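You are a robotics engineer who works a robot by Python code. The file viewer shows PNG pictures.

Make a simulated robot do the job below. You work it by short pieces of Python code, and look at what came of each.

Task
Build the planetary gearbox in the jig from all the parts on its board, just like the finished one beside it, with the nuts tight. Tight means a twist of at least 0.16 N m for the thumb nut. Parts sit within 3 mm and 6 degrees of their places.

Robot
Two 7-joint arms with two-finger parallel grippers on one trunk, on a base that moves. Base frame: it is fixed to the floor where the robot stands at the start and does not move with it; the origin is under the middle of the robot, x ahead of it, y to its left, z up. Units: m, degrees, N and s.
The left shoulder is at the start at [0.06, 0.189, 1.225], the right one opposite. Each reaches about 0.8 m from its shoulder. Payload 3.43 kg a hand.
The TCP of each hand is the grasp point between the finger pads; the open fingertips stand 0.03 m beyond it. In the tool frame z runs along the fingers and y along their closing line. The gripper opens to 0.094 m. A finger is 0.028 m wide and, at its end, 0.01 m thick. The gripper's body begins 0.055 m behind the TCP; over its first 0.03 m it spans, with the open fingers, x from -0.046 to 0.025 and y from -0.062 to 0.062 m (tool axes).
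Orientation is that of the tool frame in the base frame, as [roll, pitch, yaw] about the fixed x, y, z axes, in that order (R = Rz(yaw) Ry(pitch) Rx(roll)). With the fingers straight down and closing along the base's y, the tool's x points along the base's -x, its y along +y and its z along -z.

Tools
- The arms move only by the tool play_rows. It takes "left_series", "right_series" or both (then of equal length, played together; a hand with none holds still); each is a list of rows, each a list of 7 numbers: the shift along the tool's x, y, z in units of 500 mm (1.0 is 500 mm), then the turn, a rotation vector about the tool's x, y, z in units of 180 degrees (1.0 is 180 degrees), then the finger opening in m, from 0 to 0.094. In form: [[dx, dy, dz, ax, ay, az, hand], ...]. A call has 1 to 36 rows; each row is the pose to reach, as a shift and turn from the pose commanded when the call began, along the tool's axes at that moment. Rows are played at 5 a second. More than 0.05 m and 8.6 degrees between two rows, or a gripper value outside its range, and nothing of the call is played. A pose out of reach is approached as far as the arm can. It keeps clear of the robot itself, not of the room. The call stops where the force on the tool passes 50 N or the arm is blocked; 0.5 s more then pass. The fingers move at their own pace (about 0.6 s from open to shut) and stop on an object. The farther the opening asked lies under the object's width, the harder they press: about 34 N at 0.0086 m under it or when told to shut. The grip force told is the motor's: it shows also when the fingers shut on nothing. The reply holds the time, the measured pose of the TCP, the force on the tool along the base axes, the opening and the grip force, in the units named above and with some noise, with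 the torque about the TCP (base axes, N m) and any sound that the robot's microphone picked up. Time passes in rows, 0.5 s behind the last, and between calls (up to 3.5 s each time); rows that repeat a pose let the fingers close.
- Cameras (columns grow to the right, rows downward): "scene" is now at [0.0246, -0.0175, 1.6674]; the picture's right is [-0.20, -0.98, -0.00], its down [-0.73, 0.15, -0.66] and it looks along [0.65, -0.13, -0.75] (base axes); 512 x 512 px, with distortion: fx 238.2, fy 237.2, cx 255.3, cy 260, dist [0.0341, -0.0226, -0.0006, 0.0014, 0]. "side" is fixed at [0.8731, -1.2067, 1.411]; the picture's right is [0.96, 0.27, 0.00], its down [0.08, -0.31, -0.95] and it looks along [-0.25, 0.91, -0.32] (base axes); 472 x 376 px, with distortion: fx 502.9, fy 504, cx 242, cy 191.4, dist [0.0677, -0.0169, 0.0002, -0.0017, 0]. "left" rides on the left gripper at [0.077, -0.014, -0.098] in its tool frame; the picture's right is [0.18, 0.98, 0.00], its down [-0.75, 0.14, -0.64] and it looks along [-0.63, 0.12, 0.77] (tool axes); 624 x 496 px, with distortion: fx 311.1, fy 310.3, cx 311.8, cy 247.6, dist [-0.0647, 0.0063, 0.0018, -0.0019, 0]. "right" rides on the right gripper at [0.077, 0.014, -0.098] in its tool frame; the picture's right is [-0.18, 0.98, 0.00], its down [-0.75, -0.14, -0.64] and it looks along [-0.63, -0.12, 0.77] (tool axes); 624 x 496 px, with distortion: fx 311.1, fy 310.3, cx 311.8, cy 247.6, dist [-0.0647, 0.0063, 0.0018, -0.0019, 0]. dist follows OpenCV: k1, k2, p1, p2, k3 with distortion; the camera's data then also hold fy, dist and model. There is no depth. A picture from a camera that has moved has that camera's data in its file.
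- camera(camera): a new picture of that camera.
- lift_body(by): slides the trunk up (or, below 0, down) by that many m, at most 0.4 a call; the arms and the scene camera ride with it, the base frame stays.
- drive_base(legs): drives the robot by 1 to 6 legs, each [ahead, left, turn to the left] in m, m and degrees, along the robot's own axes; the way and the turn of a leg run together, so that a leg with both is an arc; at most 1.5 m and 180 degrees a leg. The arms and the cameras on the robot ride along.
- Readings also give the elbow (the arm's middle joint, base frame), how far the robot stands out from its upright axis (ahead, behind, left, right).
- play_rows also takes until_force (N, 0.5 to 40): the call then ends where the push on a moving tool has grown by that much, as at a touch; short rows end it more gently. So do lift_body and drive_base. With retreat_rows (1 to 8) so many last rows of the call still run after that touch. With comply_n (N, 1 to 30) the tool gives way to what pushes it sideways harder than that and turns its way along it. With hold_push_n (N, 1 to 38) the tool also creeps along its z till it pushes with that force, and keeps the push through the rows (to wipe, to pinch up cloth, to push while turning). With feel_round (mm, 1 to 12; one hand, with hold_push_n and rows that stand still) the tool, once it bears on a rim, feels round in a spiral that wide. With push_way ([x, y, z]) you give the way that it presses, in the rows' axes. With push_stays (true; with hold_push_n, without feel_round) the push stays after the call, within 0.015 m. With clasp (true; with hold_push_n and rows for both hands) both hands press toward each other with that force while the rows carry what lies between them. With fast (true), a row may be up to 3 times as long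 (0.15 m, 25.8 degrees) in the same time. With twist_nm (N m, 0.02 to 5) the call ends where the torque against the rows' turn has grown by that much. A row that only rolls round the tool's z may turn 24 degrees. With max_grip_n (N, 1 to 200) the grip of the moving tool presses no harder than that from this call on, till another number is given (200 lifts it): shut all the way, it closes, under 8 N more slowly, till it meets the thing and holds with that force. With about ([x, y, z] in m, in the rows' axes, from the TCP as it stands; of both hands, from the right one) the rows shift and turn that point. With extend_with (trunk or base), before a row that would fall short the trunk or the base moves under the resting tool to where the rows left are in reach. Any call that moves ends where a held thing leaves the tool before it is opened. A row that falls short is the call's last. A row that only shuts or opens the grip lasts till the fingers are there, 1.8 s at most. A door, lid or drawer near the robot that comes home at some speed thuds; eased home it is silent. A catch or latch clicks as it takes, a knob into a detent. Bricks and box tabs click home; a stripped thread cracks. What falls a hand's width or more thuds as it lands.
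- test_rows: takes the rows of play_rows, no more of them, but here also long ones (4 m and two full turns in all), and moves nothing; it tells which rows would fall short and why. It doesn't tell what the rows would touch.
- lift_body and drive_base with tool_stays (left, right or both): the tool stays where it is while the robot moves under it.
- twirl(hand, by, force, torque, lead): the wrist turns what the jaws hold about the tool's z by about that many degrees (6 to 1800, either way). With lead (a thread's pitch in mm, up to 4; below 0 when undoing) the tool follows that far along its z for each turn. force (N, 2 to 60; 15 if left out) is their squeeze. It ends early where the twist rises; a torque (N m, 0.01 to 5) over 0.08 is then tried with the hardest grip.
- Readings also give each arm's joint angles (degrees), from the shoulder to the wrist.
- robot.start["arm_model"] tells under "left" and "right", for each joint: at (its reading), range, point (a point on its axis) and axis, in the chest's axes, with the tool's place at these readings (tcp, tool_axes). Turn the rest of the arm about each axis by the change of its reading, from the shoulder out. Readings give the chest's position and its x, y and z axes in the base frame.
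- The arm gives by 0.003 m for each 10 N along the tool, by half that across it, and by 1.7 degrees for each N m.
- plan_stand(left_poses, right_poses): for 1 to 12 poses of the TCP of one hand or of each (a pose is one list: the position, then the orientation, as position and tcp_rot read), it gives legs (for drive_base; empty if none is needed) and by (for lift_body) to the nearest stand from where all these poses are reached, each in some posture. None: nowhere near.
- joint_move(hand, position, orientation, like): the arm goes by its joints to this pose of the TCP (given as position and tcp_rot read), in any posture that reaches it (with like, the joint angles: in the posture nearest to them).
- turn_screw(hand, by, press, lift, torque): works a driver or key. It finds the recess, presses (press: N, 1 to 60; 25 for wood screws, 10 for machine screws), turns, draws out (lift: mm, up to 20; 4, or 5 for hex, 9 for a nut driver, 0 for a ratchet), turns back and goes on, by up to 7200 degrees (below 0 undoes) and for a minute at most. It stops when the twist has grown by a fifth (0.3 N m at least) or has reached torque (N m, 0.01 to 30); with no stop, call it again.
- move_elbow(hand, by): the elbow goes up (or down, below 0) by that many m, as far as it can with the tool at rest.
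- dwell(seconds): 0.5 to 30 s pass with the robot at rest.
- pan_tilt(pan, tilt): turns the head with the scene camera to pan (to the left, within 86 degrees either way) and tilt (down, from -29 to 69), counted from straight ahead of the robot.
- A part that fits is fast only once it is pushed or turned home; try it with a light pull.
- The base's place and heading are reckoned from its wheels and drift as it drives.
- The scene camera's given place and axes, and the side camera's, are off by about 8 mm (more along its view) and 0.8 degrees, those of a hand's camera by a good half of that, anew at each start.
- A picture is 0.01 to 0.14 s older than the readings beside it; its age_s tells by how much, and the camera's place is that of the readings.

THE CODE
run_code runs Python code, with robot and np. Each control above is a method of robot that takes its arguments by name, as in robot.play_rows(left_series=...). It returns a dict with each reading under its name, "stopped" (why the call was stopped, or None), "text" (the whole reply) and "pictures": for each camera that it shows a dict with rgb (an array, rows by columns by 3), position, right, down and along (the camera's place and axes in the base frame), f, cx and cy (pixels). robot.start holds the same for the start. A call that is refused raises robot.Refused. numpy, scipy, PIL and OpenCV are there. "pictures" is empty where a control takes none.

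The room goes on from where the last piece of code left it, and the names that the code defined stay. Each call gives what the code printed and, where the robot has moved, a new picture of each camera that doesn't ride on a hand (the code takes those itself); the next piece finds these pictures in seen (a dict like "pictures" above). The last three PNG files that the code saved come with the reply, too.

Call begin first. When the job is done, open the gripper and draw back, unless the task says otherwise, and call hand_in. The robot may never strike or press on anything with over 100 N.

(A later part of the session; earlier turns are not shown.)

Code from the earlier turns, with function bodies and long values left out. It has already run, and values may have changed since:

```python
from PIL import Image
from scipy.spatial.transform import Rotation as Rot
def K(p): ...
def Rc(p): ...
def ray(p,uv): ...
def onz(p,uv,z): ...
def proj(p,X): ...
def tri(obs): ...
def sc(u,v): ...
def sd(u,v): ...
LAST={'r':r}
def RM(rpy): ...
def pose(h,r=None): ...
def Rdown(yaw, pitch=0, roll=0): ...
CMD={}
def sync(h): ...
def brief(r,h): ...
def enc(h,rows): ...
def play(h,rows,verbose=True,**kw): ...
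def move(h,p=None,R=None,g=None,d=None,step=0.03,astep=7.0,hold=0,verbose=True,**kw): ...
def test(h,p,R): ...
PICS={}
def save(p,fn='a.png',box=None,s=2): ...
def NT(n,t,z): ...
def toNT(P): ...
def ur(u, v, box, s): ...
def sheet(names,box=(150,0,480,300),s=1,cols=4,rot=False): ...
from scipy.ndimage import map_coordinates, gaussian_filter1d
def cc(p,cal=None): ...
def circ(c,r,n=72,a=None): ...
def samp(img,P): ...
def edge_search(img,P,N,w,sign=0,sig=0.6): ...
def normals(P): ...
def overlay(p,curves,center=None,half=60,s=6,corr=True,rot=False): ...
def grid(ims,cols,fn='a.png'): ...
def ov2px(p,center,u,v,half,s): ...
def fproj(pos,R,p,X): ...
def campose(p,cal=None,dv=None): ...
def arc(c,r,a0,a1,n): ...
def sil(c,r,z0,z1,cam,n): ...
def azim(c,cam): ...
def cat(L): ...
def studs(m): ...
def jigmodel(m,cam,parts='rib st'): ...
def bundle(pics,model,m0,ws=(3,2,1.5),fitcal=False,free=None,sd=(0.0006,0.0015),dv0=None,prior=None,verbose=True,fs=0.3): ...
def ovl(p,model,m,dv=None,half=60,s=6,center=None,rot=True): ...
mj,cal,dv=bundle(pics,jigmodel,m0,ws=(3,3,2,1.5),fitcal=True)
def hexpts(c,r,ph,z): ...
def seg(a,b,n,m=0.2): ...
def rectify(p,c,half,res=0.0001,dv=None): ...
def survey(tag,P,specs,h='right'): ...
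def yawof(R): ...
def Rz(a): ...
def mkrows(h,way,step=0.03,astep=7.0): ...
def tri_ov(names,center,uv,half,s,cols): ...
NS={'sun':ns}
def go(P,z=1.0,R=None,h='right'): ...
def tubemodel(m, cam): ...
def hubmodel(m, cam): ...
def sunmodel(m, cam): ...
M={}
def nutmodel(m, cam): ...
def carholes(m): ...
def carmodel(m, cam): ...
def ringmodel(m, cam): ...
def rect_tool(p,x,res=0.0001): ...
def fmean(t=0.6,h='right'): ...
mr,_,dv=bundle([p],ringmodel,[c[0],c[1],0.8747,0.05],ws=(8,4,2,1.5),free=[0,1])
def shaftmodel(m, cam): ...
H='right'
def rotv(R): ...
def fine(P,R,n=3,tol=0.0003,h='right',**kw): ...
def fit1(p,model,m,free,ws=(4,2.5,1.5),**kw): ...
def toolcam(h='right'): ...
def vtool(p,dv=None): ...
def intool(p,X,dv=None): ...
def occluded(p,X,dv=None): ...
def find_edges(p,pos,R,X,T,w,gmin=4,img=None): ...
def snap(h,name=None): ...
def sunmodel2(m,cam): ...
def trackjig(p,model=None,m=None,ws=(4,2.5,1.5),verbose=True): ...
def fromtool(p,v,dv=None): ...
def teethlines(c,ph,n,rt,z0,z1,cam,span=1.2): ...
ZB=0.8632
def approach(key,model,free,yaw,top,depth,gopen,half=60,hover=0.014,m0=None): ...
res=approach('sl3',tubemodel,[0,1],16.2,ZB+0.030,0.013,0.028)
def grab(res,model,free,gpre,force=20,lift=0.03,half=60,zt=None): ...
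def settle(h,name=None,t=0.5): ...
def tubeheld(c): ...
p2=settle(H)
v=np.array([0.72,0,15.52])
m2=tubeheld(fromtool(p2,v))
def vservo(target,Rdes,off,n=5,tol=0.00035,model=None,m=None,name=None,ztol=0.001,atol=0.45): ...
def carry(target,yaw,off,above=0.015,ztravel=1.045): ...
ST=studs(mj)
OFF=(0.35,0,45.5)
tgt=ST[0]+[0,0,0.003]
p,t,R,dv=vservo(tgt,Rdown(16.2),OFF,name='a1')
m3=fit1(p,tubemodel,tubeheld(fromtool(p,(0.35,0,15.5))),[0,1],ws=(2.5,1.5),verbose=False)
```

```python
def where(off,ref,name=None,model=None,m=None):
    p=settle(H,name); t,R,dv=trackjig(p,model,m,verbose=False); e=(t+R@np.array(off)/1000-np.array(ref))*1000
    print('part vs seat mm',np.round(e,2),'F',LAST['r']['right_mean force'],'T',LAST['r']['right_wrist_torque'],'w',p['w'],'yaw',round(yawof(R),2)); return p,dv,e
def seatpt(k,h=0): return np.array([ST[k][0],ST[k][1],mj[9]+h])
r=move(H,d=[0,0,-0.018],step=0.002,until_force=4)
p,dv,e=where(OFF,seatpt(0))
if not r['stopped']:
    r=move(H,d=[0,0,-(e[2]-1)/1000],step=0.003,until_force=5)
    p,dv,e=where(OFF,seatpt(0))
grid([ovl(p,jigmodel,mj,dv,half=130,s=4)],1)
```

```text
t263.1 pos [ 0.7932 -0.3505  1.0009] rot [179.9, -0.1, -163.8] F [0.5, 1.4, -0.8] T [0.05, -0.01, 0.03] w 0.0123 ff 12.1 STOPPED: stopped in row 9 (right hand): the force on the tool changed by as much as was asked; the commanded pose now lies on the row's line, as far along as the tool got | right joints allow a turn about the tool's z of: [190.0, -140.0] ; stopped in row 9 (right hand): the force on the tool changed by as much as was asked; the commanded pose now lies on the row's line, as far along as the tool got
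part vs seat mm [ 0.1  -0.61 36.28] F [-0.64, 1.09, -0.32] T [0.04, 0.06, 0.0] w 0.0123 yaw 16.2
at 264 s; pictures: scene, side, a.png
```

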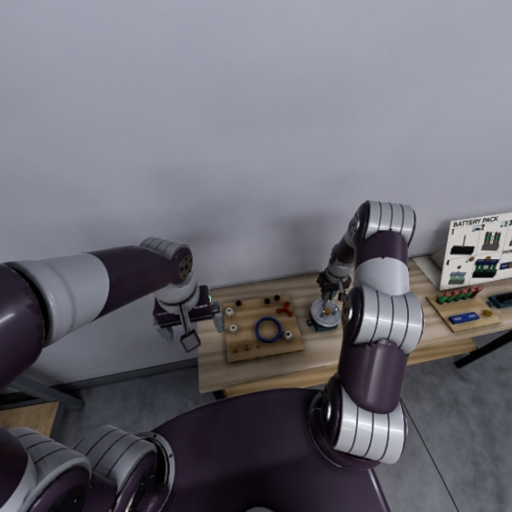

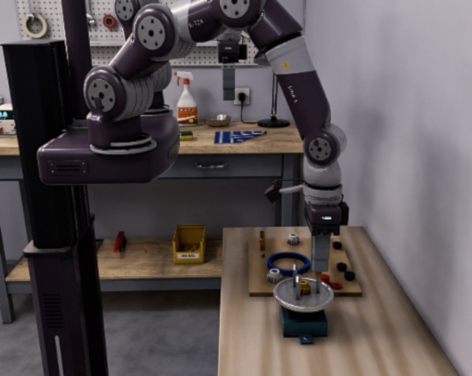

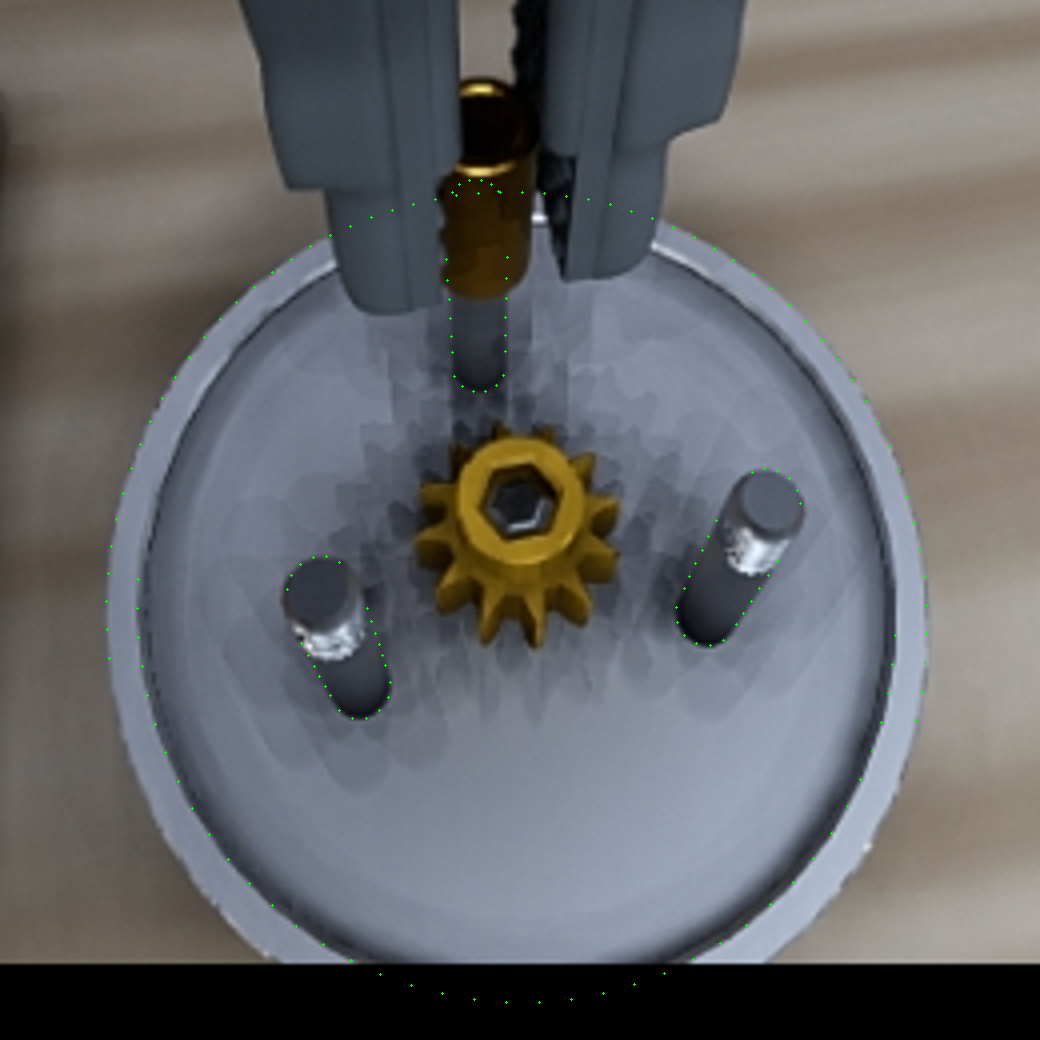

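```python
move(H,d=[0,0.0005,0],verbose=False)
r=move(H,d=[0,0,-(e[2]-1)/1000],step=0.003,until_force=6)
p,dv,e=where(OFF,seatpt(0))
grid([ovl(p,jigmodel,mj,dv,half=130,s=4)],1)
```

```text
t266.9 pos [ 0.7936 -0.3492  0.9669] rot [179.8, 0.1, -163.8] F [-0.6, 2.0, -0.2] T [0.06, 0.03, 0.02] w 0.0123 ff 12.3 | right joints allow a turn about the tool's z of: [190.0, -140.0]
part vs seat mm [ 0.16 -0.5   0.76] F [-0.22, 1.41, -0.58] T [0.02, 0.02, 0.0] w 0.0123 yaw 16.38
at 267 s; pictures: scene, side, a.png
```

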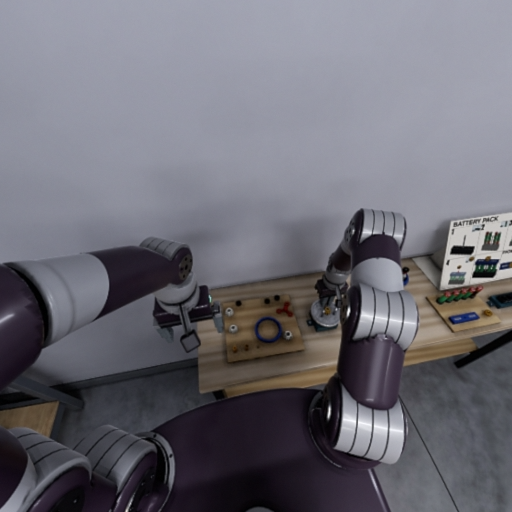

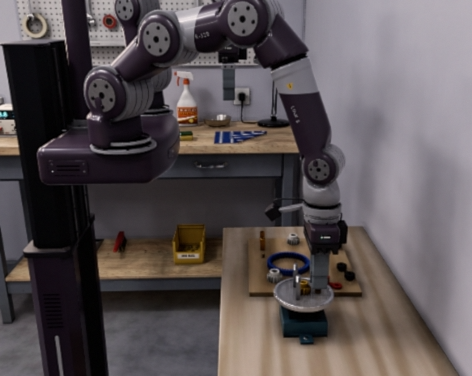

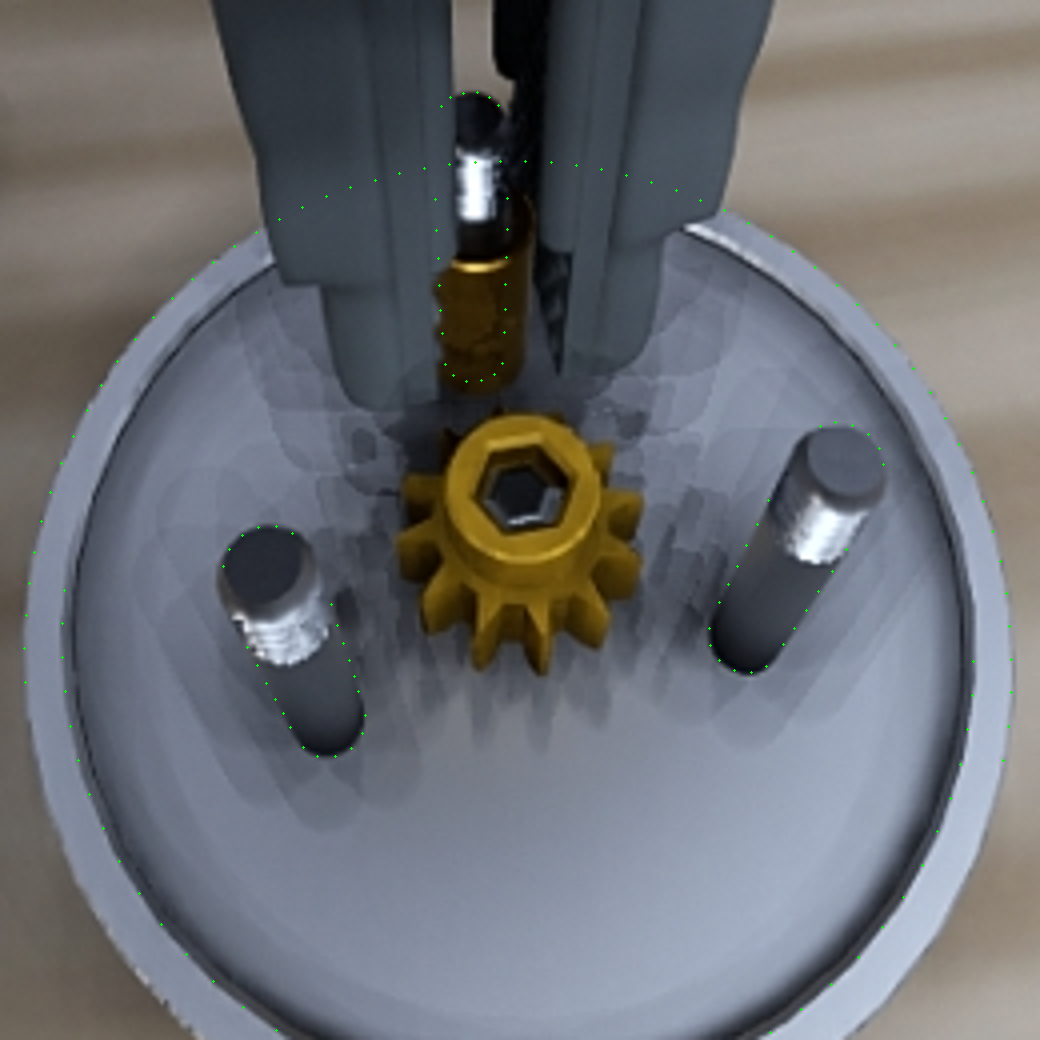

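```python
r=move(H,d=[0,0,-0.0025],step=0.001,until_force=4)
p,dv,e=where(OFF,seatpt(0))
move(H,g=0.022,hold=3,verbose=False); HELD=[]
move(H,d=[0,0,0.06],step=0.01,verbose=False)
p=settle(H,'a2'); t,R,dv=trackjig(p)
Image.fromarray(ovl(p,tubemodel,tubeheld(seatpt(0,0.030)),dv,half=60,s=6)).save('b.png')
sync(H)
res=approach('sl2',tubemodel,[0,1],16.2,ZB+0.030,0.0125,0.028)
```

```text
t268.3 pos [ 0.7945 -0.3488  0.9659] rot [179.9, 0.1, -163.8] F [0.2, 0.8, 2.7] T [0.0, 0.0, -0.01] w 0.0123 ff 12.9 | right joints allow a turn about the tool's z of: [190.0, -140.0]
part vs seat mm [ 0.34 -0.23  0.14] F [0.04, -0.47, 2.26] T [-0.02, 0.0, -0.01] w 0.0123 yaw 16.26
dv [-1.09  1.92  0.25 -0.41  0.19  0.85] true tcp [ 793.5  -347.88 1024.94] vs cmd [0.3  2.12 1.83] vs read [-0.2   0.32  0.94] tilt [0.04 0.07] yaw 16.27
sl2 shift [-1.6 -0.3] in tool [ 2.5 -0.5 42.8] good 0.64
down: in tool [ 0.12  0.73 18.01] [ 0.6217 -0.0723  0.909 ] [0.32, 0.45, -0.03]
at 280 s; pictures: scene, side, b.png, a.png
```

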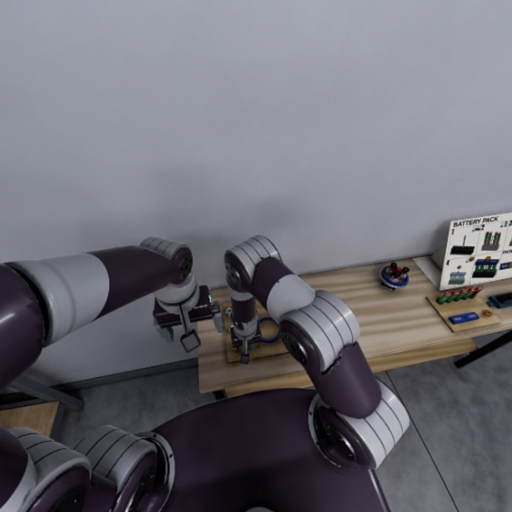

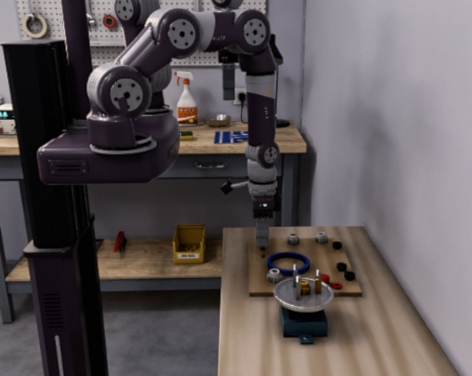

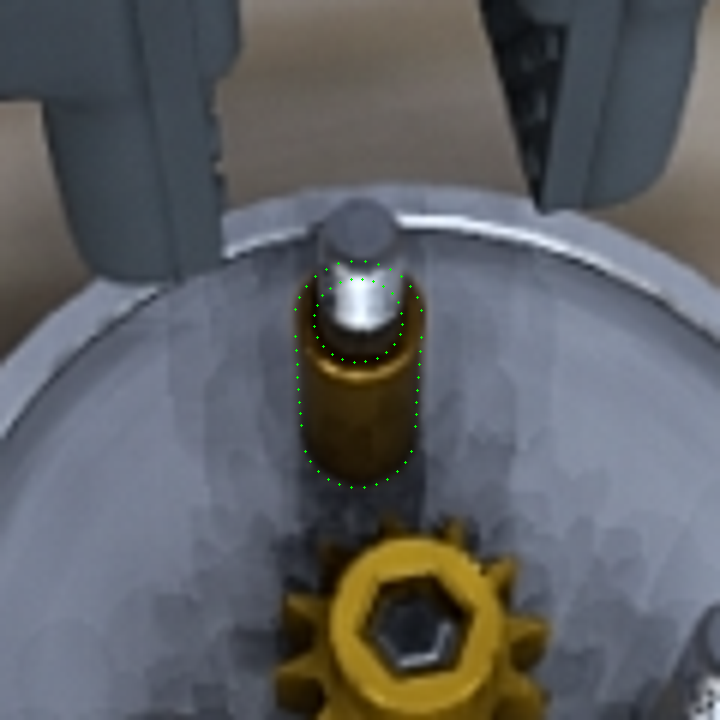

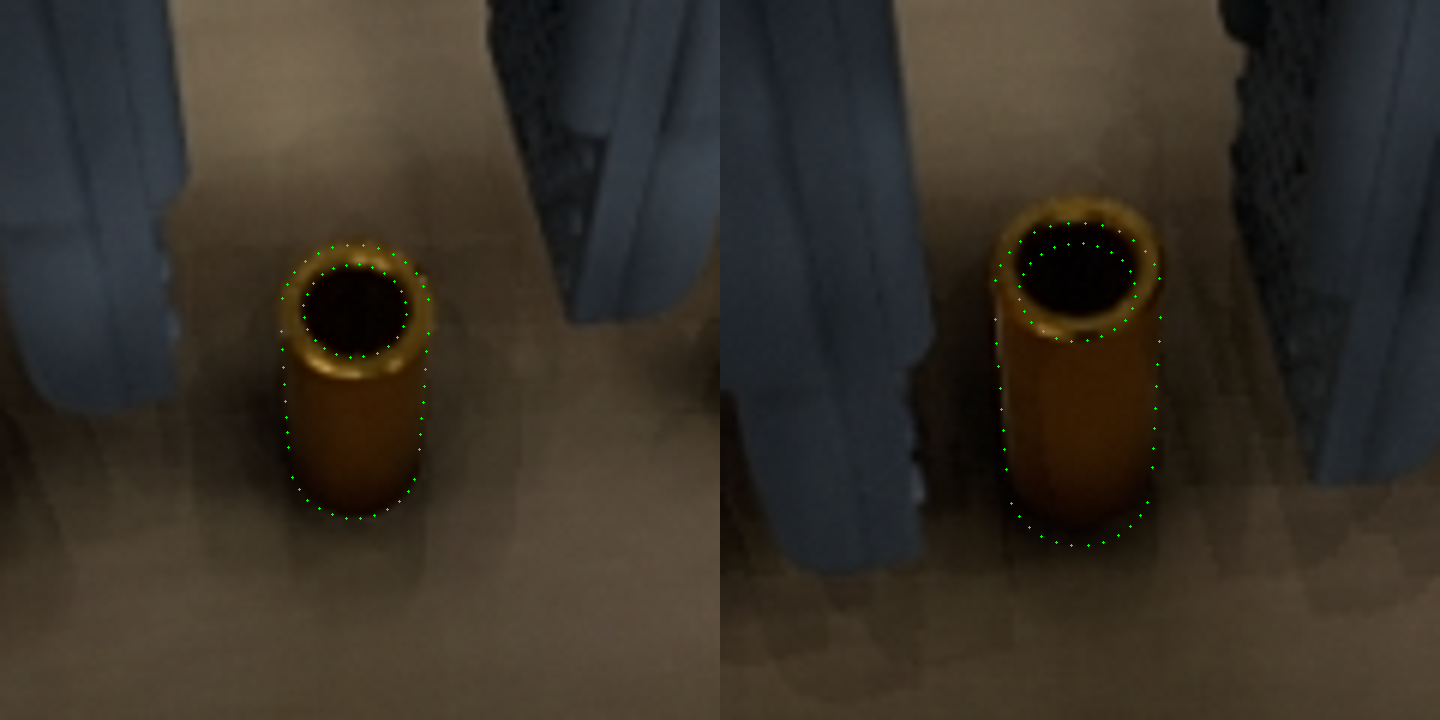

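```python
def snap(h,name=None):
    r=robot.camera(camera=h); p=r['pictures'][h]
    if h in CMD:
        p['cmd']=(CMD[h][0].copy(),CMD[h][1].copy()); p['tool']=pose(h); p['hand']=h; p['w']=LAST['r'][h+'_gripper_width']; p['boxes']=list(HELD) if h=='right' else []
        if h=='right': p['position']=p['position']+0.5*(p['tool'][0]-vtool(p)[0])
    if name: PICS[name]=p
    return p
from scipy.ndimage import gaussian_filter
def gradimg(p):
    if 'gx' not in p:
        im=np.sqrt(p['rgb'].astype(float)/255)*255
        p['gx']=np.stack([gaussian_filter(im[...,k],0.8,order=(0,1)) for k in range(3)],-1); p['gy']=np.stack([gaussian_filter(im[...,k],0.8,order=(1,0)) for k in range(3)],-1)
    return p['gx'],p['gy']
def gsearch(p,model,m,rng=0.005,res=0.0003):
    pos,R=campose(p); X,T=model(m,pos); ok=~occluded(p,X); X,T=X[ok],T[ok]
    P=fproj(pos,R,p,X); D=fproj(pos,R,p,X+1e-4*T)-P; N=np.c_[D[:,1],-D[:,0]]; N/=np.linalg.norm(N,axis=1)[:,None]
    gx,gy=gradimg(p); g=np.arange(-rng,rng+1e-9,res); dd=np.array([[a,b,0] for a in g for b in g])
    Q=fproj(pos,R,p,(X[None]+dd[:,None]).reshape(-1,3)).reshape(len(dd),len(X),2)
    sc=np.sqrt(sum((samp(gx[...,k],Q)*N[:,0]+samp(gy[...,k],Q)*N[:,1])**2 for k in range(3)))
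    sc=np.minimum(sc,25).mean(1); m=np.array(m,float); m[:2]+=dd[sc.argmax(),:2]; return m
def fit1(p,model,m,free,ws=(2,1.5),rng=0.005,verbose=False,**kw):
    if rng: m=gsearch(p,model,m,rng); ws=(1.8,1.5)
    m,_,dv=bundle([p],model,m,ws=ws,free=free,sd=(1e-6,1e-6),verbose=verbose,**kw); return m
p=settle(H); m=fit1(p,tubemodel,res[1],[0,1]); im0=ovl(p,tubemodel,m,half=50,s=7)
p,m,p2,v=grab((p,m),tubemodel,[0,1],0.018,force=15)
v[1]=0
m2=tubeheld(fromtool(p2,v)); m3=fit1(p2,tubemodel,m2,[0,1],rng=0.002); vh=intool(p2,m3); print(vh)
GAM=0.7; grid([im0,ovl(p2,tubemodel,m3,half=50,s=7)],2); GAM=1
```

```text
before [-1.17  0.57 16.91]
t282.7 pos [ 0.6227 -0.072   0.9104] rot [-179.7, -0.1, -164.1] F [-0.2, 0.1, 0.0] T [-0.03, -0.01, -0.02] w 0.0125 ff 12.9 | right joints allow a turn about the tool's z of: [310.0, -360.0]
w 0.0125 [0.4, -0.07, -0.28]
[-1.141   0.0013 16.9069]
at 285 s; pictures: scene, side, a.png
```

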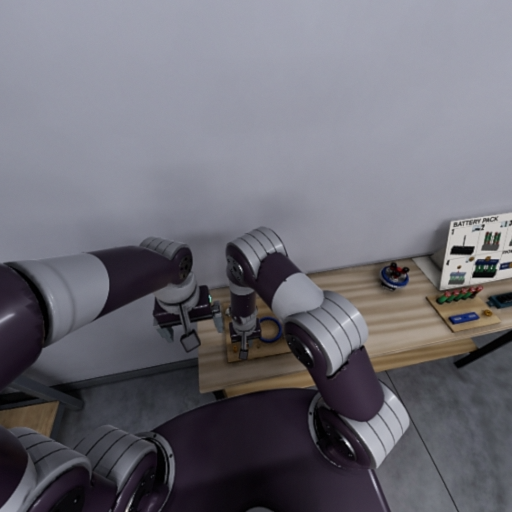

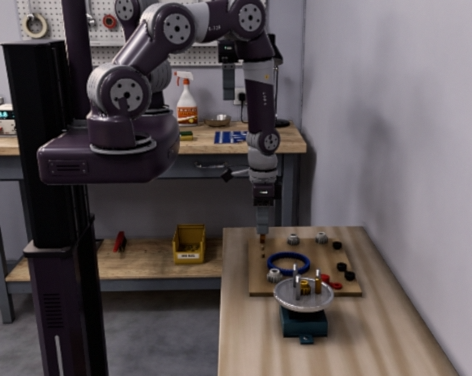

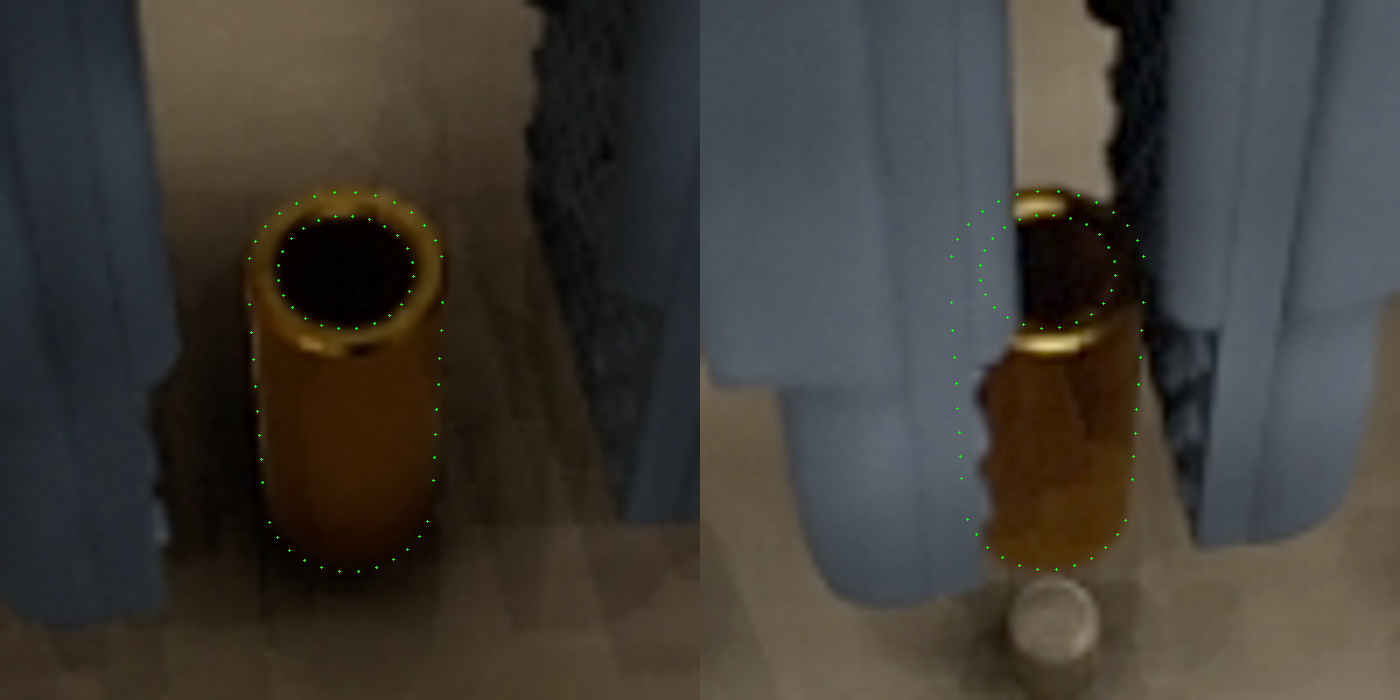

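```python
STATE=dict(sl=[1,0,0],pl=[0,0,0],ring=0,car=0,nut=[0,0,0])
def jigmodel(m,cam):
    c=m[:3]; az=azim(c,cam); L=[]
    L.append(arc(c,m[3],az+np.radians(70),az+np.radians(290),70))
    if not STATE['ring']: L.append(arc(c,m[4],az-np.radians(80),az+np.radians(80),40))
    else: L.append(arc(c,m[3],az-np.radians(65),az+np.radians(65),30))
    for k,s in enumerate(studs(m)):
        az=azim(s,cam)
        if STATE['nut'][k]: continue
        if not STATE['sl'][k]:
            L.append(sil(s,m[7],m[9]+0.006,m[8]-0.014,cam,6)); L.append(arc([s[0],s[1],m[9]],m[7],az-1.2,az+1.2,6))
        elif not STATE['pl'][k]:
            L.append(sil(s,0.00635,m[9]+0.013,m[9]+0.028,cam,4))
        L.append(sil(s,m[7],m[8]-0.010,m[8]-0.003,cam,3))
        L.append(arc(s,m[10],az+np.pi-1.1,az+np.pi+1.1,6))
    if not STATE['car']:
        s=[m[0],m[1],m[9]+0.022]; az=azim(s,cam); L.append(arc(s,0.00806,az+np.pi-1.5,az+np.pi+1.5,10))
    return cat(L)
def lower(off,ref,stages,uf=6,step=0.003,tries=3,recentre=True):
    # stages: heights (mm) over ref to stop at
    p,dv,e=where(off,ref)
    for hgt in stages:
        for t_ in range(tries):
            d=np.array([-e[0],-e[1],0])*0.0006 if (recentre and np.hypot(*e[:2])>0.35) else np.zeros(3)
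            if np.any(d): move(H,d=d,verbose=False)
            z0=e[2]; r=move(H,d=[0,0,-(e[2]-hgt)/1000],step=step,until_force=uf,verbose=False) 
            p,dv,e=where(off,ref)
            if not r['stopped']: break
            if LAST['r']['right_mean force'][2]>2.5 or z0-e[2]<1: return p,dv,e,False
    return p,dv,e,True
def brief(r,h):
    s=f"t{r['time']} pos {np.array(r[h+'_position'])} rot {r[h+'_tcp_rot']} F {r[h+'_force']} T {r[h+'_wrist_torque']} w {r[h+'_gripper_width']} ff {r[h+'_finger_force']}"
    if r['stopped']: s+=' STOPPED: '+str(r['stopped'])[:110]
    ex=[l for l in r['text'].split('\n') if l.strip() and l!=r['stopped'] and not any(l.startswith(k) for k in ['time:','left_','right_','trunk travel','robot x','stands out','chest ','head pan','right joints allow','left joints allow'])]
    if ex: s+=' | '+' ; '.join(ex)
    return s
def put_sleeve(k,yaw,vh):
    global HELD
    HELD=[([-0.009,-0.008,0.014],[0.008,0.008,0.047])]
    OFF=(vh[0],vh[1],vh[2]+30); tgt=ST[k]+[0,0,0.003]
    carry(tgt,yaw,OFF)
    p,t,R,dv=vservo(tgt,Rdown(yaw),OFF)
    im0=ovl(p,jigmodel,mj,dv,half=120,s=3)
    p,dv,e,ok=lower(OFF,seatpt(k),[38,1],step=0.0025)
    grid([im0,ovl(p,jigmodel,mj,dv,half=120,s=3)],2)
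    return OFF,ok
OFF,ok=put_sleeve(1,-43.8,vh); print(ok)
```

```text
err mm [  0.24  -0.67 -13.46] deg [-0.39  0.29 -0.25] dv [-0.3 -0.1  0.4]
err mm [-0.87  0.66 -0.8 ] deg [-0.31  0.2  -0.35] dv [0.4 0.3 0.3]
err mm [ 0.34 -0.02 -0.18] deg [-0.07 -0.05 -0.01] dv [-0.3 -0.6  0.4]
part vs seat mm [-0.36 -0.01 52.8 ] F [0.08, 0.12, -0.16] T [0.03, -0.01, -0.03] w 0.0125 yaw -43.8
part vs seat mm [ 0.16 -0.1  37.39] F [-0.78, 1.17, -0.56] T [0.04, 0.04, -0.01] w 0.0125 yaw -43.92
part vs seat mm [-0.11  0.53  2.19] F [-2.72, 1.21, 0.78] T [0.01, 0.04, 0.02] w 0.0125 yaw -43.85
True
at 300 s; pictures: scene, side, a.png
```

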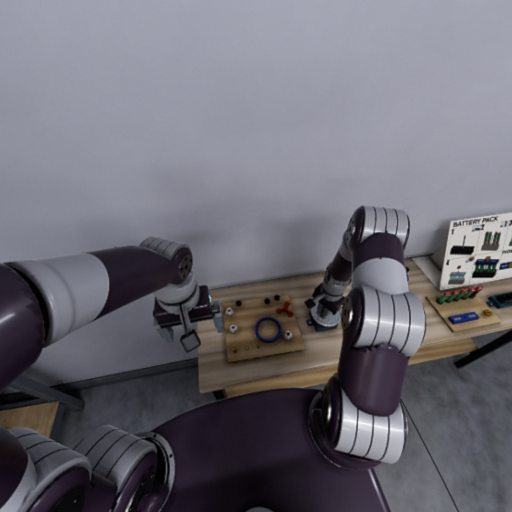

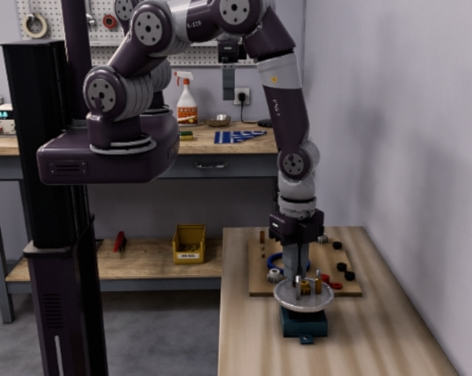

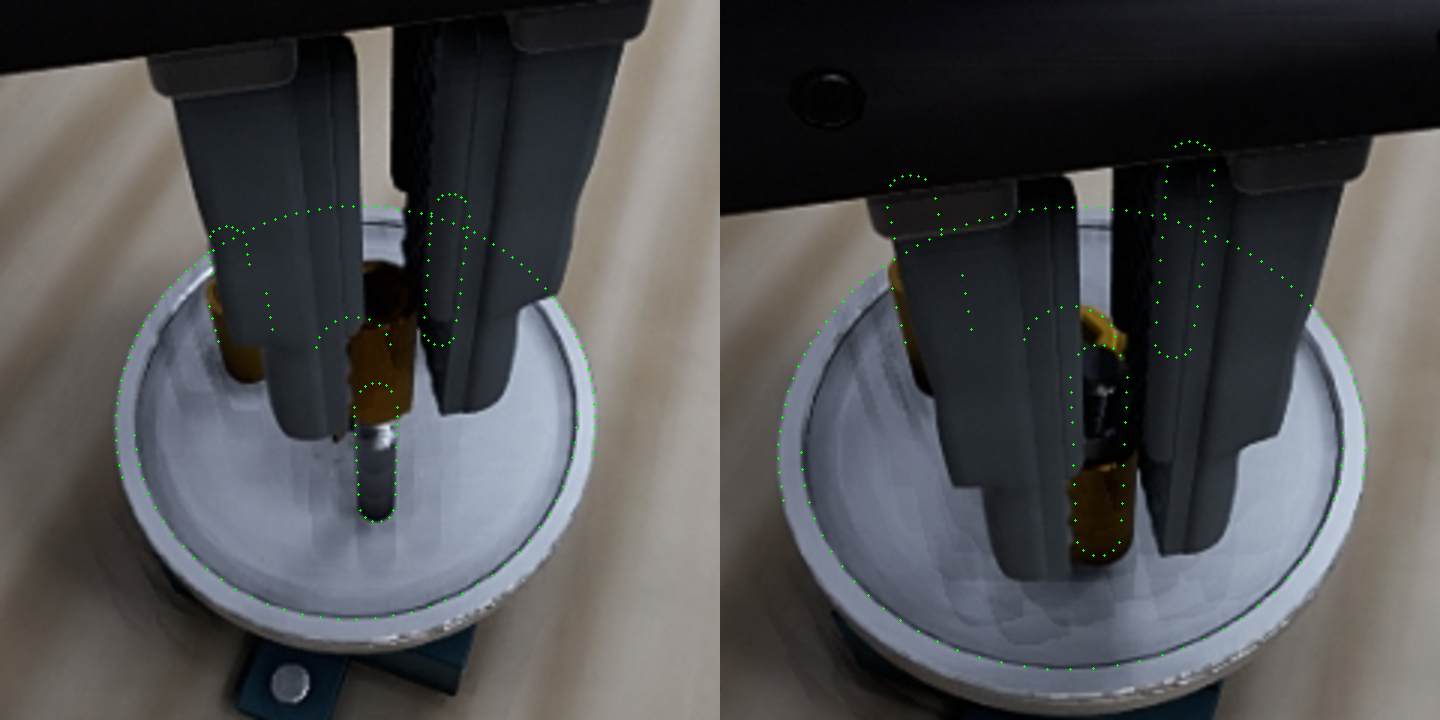

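```python
r=move(H,d=[-0.0004,0.0002,-0.0035],step=0.001,until_force=5)
p,dv,e=where(OFF,seatpt(1))
move(H,g=0.021,hold=3,verbose=False); HELD=[]; STATE['sl'][1]=1
move(H,d=[0,0,0.06],step=0.01,verbose=False)
p=settle(H,'a3'); t,R,dv=trackjig(p)
Image.fromarray(ovl(p,tubemodel,tubeheld(seatpt(1,0.030)),dv,half=60,s=6)).save('b.png')
sync(H)
res=approach('sl1',tubemodel,[0,1],16.2,ZB+0.030,0.0125,0.028)
```

```text
t301.1 pos [ 0.7475 -0.3361  0.9692] rot [-179.9, -0.2, 136.2] F [-2.6, 1.2, 0.0] T [0.05, 0.06, -0.01] w 0.0125 ff 12.5 STOPPED: stopped in row 3 (right hand): the force on the tool changed by as much as was asked; the commanded pose now l
part vs seat mm [-0.11  0.52  1.07] F [-3.15, 1.08, 0.25] T [0.04, 0.04, -0.01] w 0.0125 yaw -43.83
dv [-0.11 -0.33  0.01 -0.14 -0.52  0.62] true tcp [ 746.69 -336.98 1028.5 ] vs cmd [-0.81 -0.88 -0.7 ] vs read [-0.81 -0.08  0.2 ] tilt [0.11 0.31] yaw -43.83
sl1 shift [-0.2 -1. ] in tool [ 3.  -0.2 41.6] good 0.61
down: in tool [-0.55 -0.08 15.68] [ 0.6111 -0.0305  0.9095] [0.23, -0.21, 0.03]
at 313 s; pictures: scene, side, b.png, a.png
```

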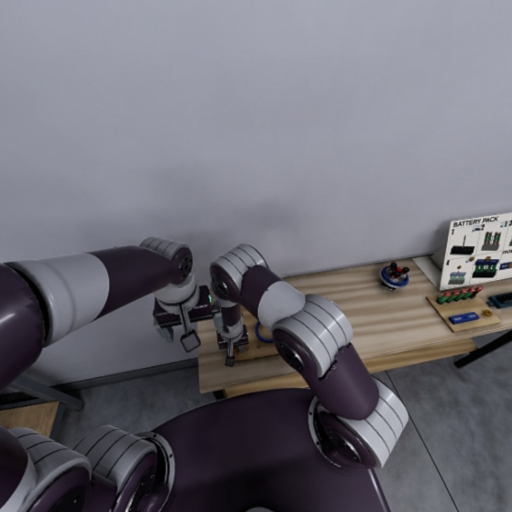

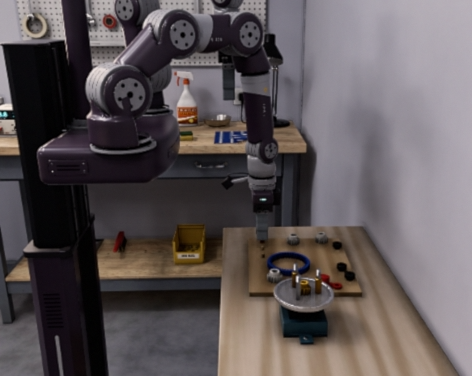

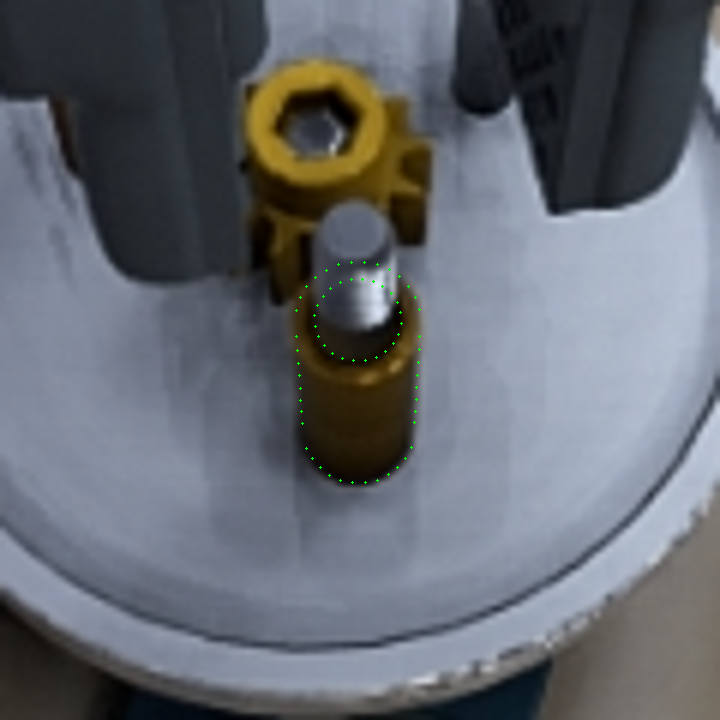

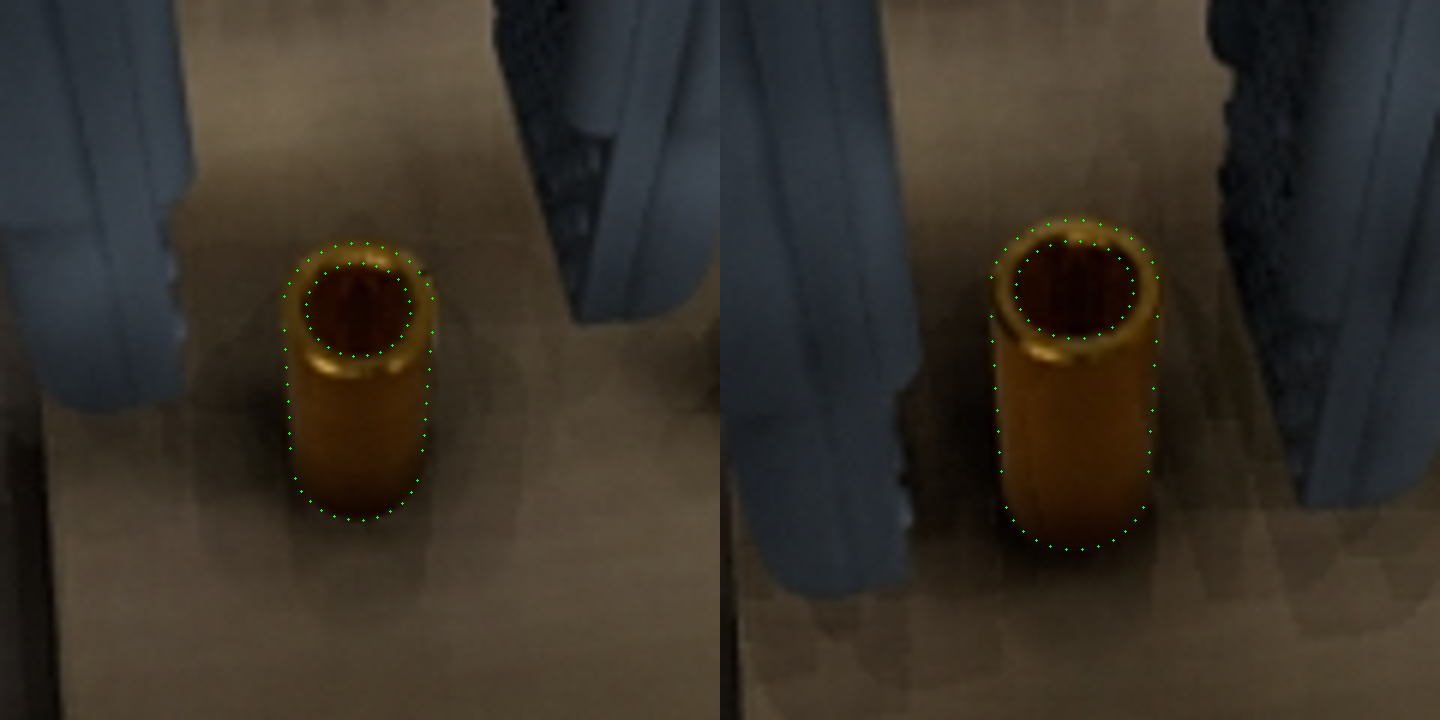

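```python
p,m,p2,v=grab(res,tubemodel,[0,1],0.018,force=15)
v[1]=0
m2=tubeheld(fromtool(p2,v)); m3=fit1(p2,tubemodel,m2,[0,1],rng=0.002); vh=intool(p2,m3); print(vh)
GAM=0.7; Image.fromarray(ovl(p2,tubemodel,m3,half=50,s=7)).save('b.png'); GAM=1
if np.linalg.norm(vh-v)<0.8 and 0.011<p2['w']<0.0135:
    OFF,ok=put_sleeve(2,76.2,vh); print(ok)
```

```text
before [-0.55 -0.08 15.68]
t315.7 pos [ 0.6118 -0.0307  0.9099] rot [179.9, 0.2, -163.8] F [0.5, -0.3, 0.2] T [0.01, 0.0, 0.01] w 0.0122 ff 12.8
w 0.0122 [0.48, -0.11, -0.3]
[-0.0407  0.1822 15.6765]
err mm [  0.57   0.2  -15.79] deg [0.11 0.12 0.09] dv [0.2 0.3 0. ]
err mm [-0.24  0.34 -0.03] deg [0.02 0.13 0.09] dv [ 0.3 -0.   0.1]
err mm [-0.25  0.35 -0.07] deg [0.02 0.13 0.09] dv [ 0.3 -0.   0.2]
err mm [-0.27  0.35 -0.06] deg [0.02 0.13 0.09] dv [ 0.3 -0.   0.1]
err mm [ 0.83  0.03 -0.  ] deg [ 0.14 -0.46  0.12] dv [-0.2 -0.2 -0.1]
err mm [-0.33 -0.46  0.23] deg [ 0.07  0.02 -0.34] dv [-0.6  1.1 -0.2]
part vs seat mm [ 0.32  0.47 52.48] F [0.23, -0.11, -0.45] T [0.0, 0.02, 0.0] w 0.0122 yaw 76.54
part vs seat mm [-0.61  0.16 38.46] F [0.35, -0.86, -0.33] T [-0.04, 0.02, 0.0] w 0.0122 yaw 76.63
part vs seat mm [-0.47 -0.26  1.02] F [-0.02, -1.37, 0.21] T [-0.05, -0.01, -0.07] w 0.0122 yaw 76.54
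True
at 336 s; pictures: scene, side, b.png, a.png
```

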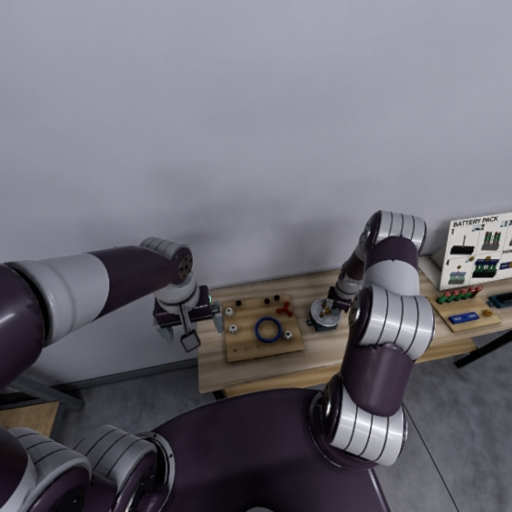

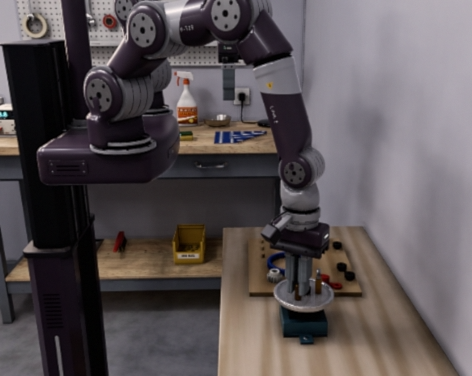

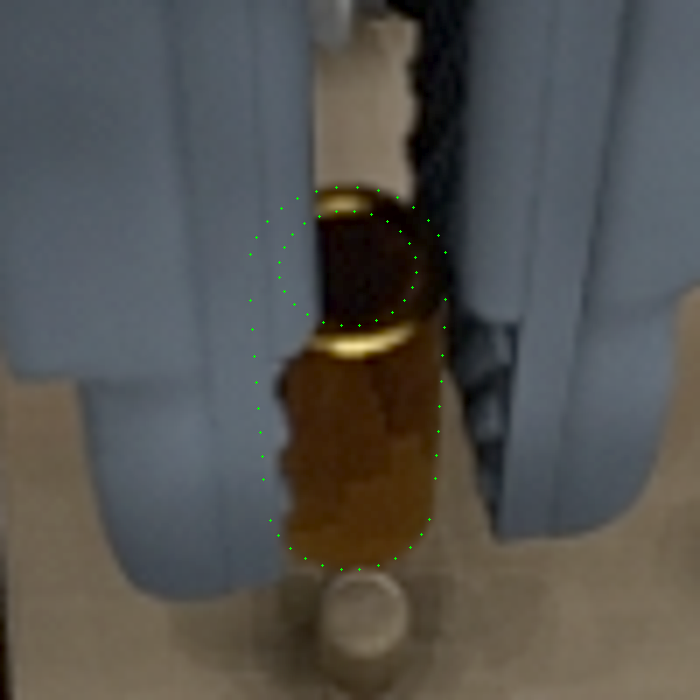

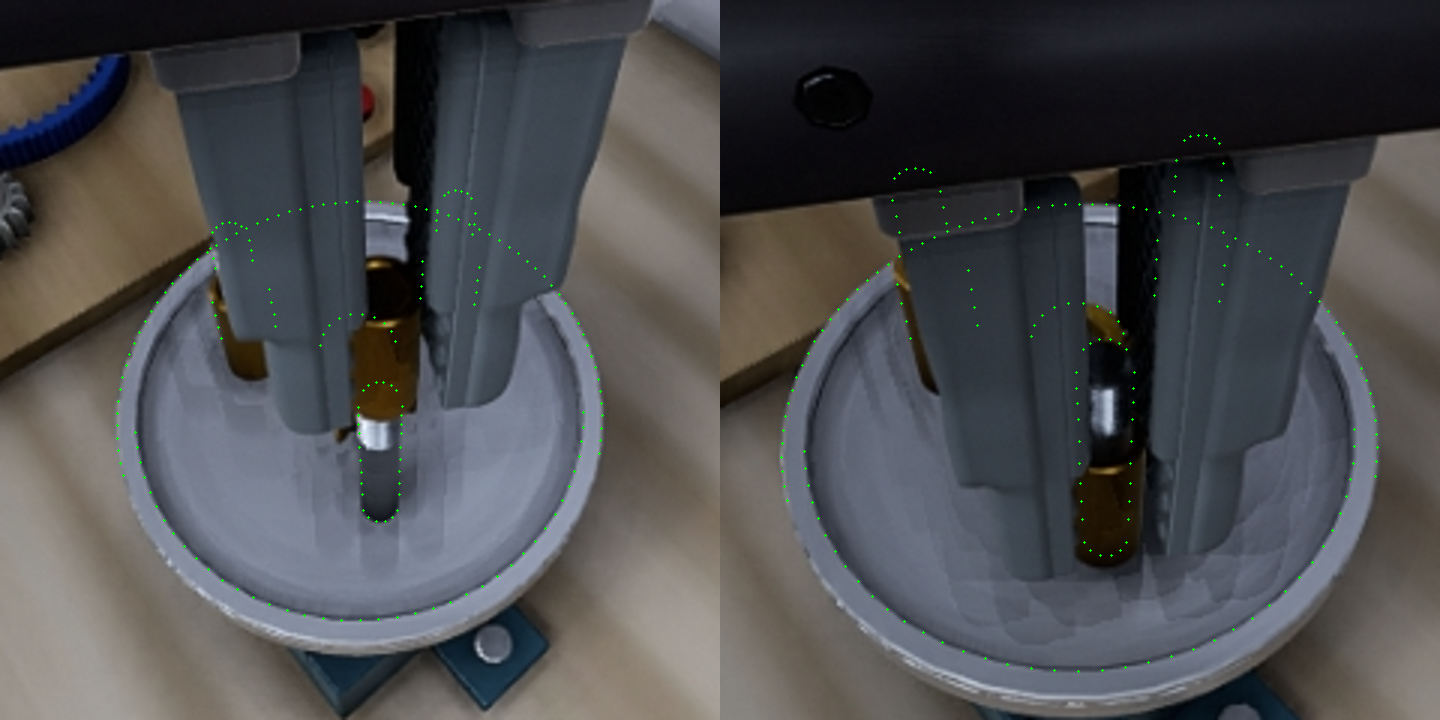

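```python
r=move(H,d=[0,0,-0.0025],step=0.001,until_force=5)
p,dv,e=where(OFF,seatpt(2))
move(H,g=0.021,hold=3,verbose=False); HELD=[]; STATE['sl'][2]=1
move(H,d=[0,0,0.065],step=0.01,verbose=False); sync(H)
move(H,[mj[0],mj[1],1.035],Rdown(16.2),g=0.09,verbose=False)
p=settle(H,'a4'); t,R,dv=trackjig(p)
def allsleeves(m,cam): return cat([tubemodel(tubeheld(seatpt(k,0.030)),cam) for k in range(3)])
Image.fromarray(ovl(p,allsleeves,None,dv,half=90,s=5)).save('b.png')
M['ring']=np.array([mr[0],mr[1],ZB+0.012,0.05])
move(H,[mr[0],mr[1],1.035],verbose=False)
NS['ring2']=survey('ringb',M['ring'][:3],[(0,0,.08,0),(-45,0,.08,0),(45,0,.08,0)])
def toothphase(p,c,z,r,n,dv=None,chan=None,arcs=None,pad=0.0006):
    pos,R=campose(p,None,dv); a=np.radians(np.arange(0,360,0.25)); out=[]
    im=p['rgb'].astype(float); im=im[...,2]-im[...,0] if chan=='blue' else im.mean(2)
    v=0; 
    for rr in (r-pad,r,r+pad):
        X=circ([c[0],c[1],z],rr,a=a); P=fproj(pos,R,p,X); v=v+samp(im,P)
    ok=~occluded(p,X,dv)&(P[:,1]>2)
    if arcs is not None: ok&=arcs(a)
    wgt=gaussian_filter1d(ok.astype(float),12,mode='wrap'); wgt=np.clip(2*wgt-1,0,1)*ok
    v=v-gaussian_filter1d(v*ok,4*360/n*0.7,mode='wrap')/np.maximum(gaussian_filter1d(ok*1.,4*360/n*0.7,mode='wrap'),1e-3)
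    zc=(v*wgt*np.exp(1j*n*a)).sum()/wgt.sum()
    return np.degrees(np.angle(zc))/n%(360/n),abs(zc)
pp=[PICS[n] for n in NS['ring2']]
m0=gsearch(pp[0],ringmodel,M['ring'],0.008,0.0005)
M['ring'],_,dvs=bundle(pp,ringmodel,m0,ws=(3,2,1.5),free=[0,1,3])
for p,d in zip(pp,dvs): print([np.round(toothphase(p,M['ring'],M['ring'][2],r_,42,d,'blue'),2) for r_ in (0.042,0.043,0.044)])
grid([ovl(pp[0],ringmodel,M['ring'],dvs[0],half=110,s=4)],1)
```

```text
t337.2 pos [ 0.7602 -0.3831  0.9682] rot [-179.9, 0.0, -103.4] F [0.1, -1.8, -0.4] T [-0.02, 0.0, 0.0] w 0.0122 ff 12.7 STOPPED: stopped in row 3 (right hand): the force on the tool changed by as much as was asked; the commanded pose now l
part vs seat mm [-0.46 -0.25  0.99] F [0.0, -1.27, 0.87] T [-0.04, 0.01, 0.02] w 0.0122 yaw 76.54
dv [ 0.06  0.43 -0.09 -1.    0.24  0.79] true tcp [ 767.33 -356.07 1033.97] vs cmd [-0.16  0.12 -1.03] vs read [0.33 0.53 0.27] tilt [-0.12  0.13] yaw 16.07
med res [0.21 0.16 0.16] 
m [ 702.54 -144.57  875.2    49.99] 
sig [0.38 0.36 0.1 ]
[array([ 3.94, 36.41]), array([ 3.91, 46.1 ]), array([ 3.89, 43.26])]
[array([ 3.87, 34.2 ]), array([ 3.82, 44.38]), array([ 3.8 , 41.98])]
[array([ 3.68, 32.92]), array([ 3.68, 41.74]), array([ 3.67, 38.72])]
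at 353 s; pictures: scene, side, b.png, a.png
```

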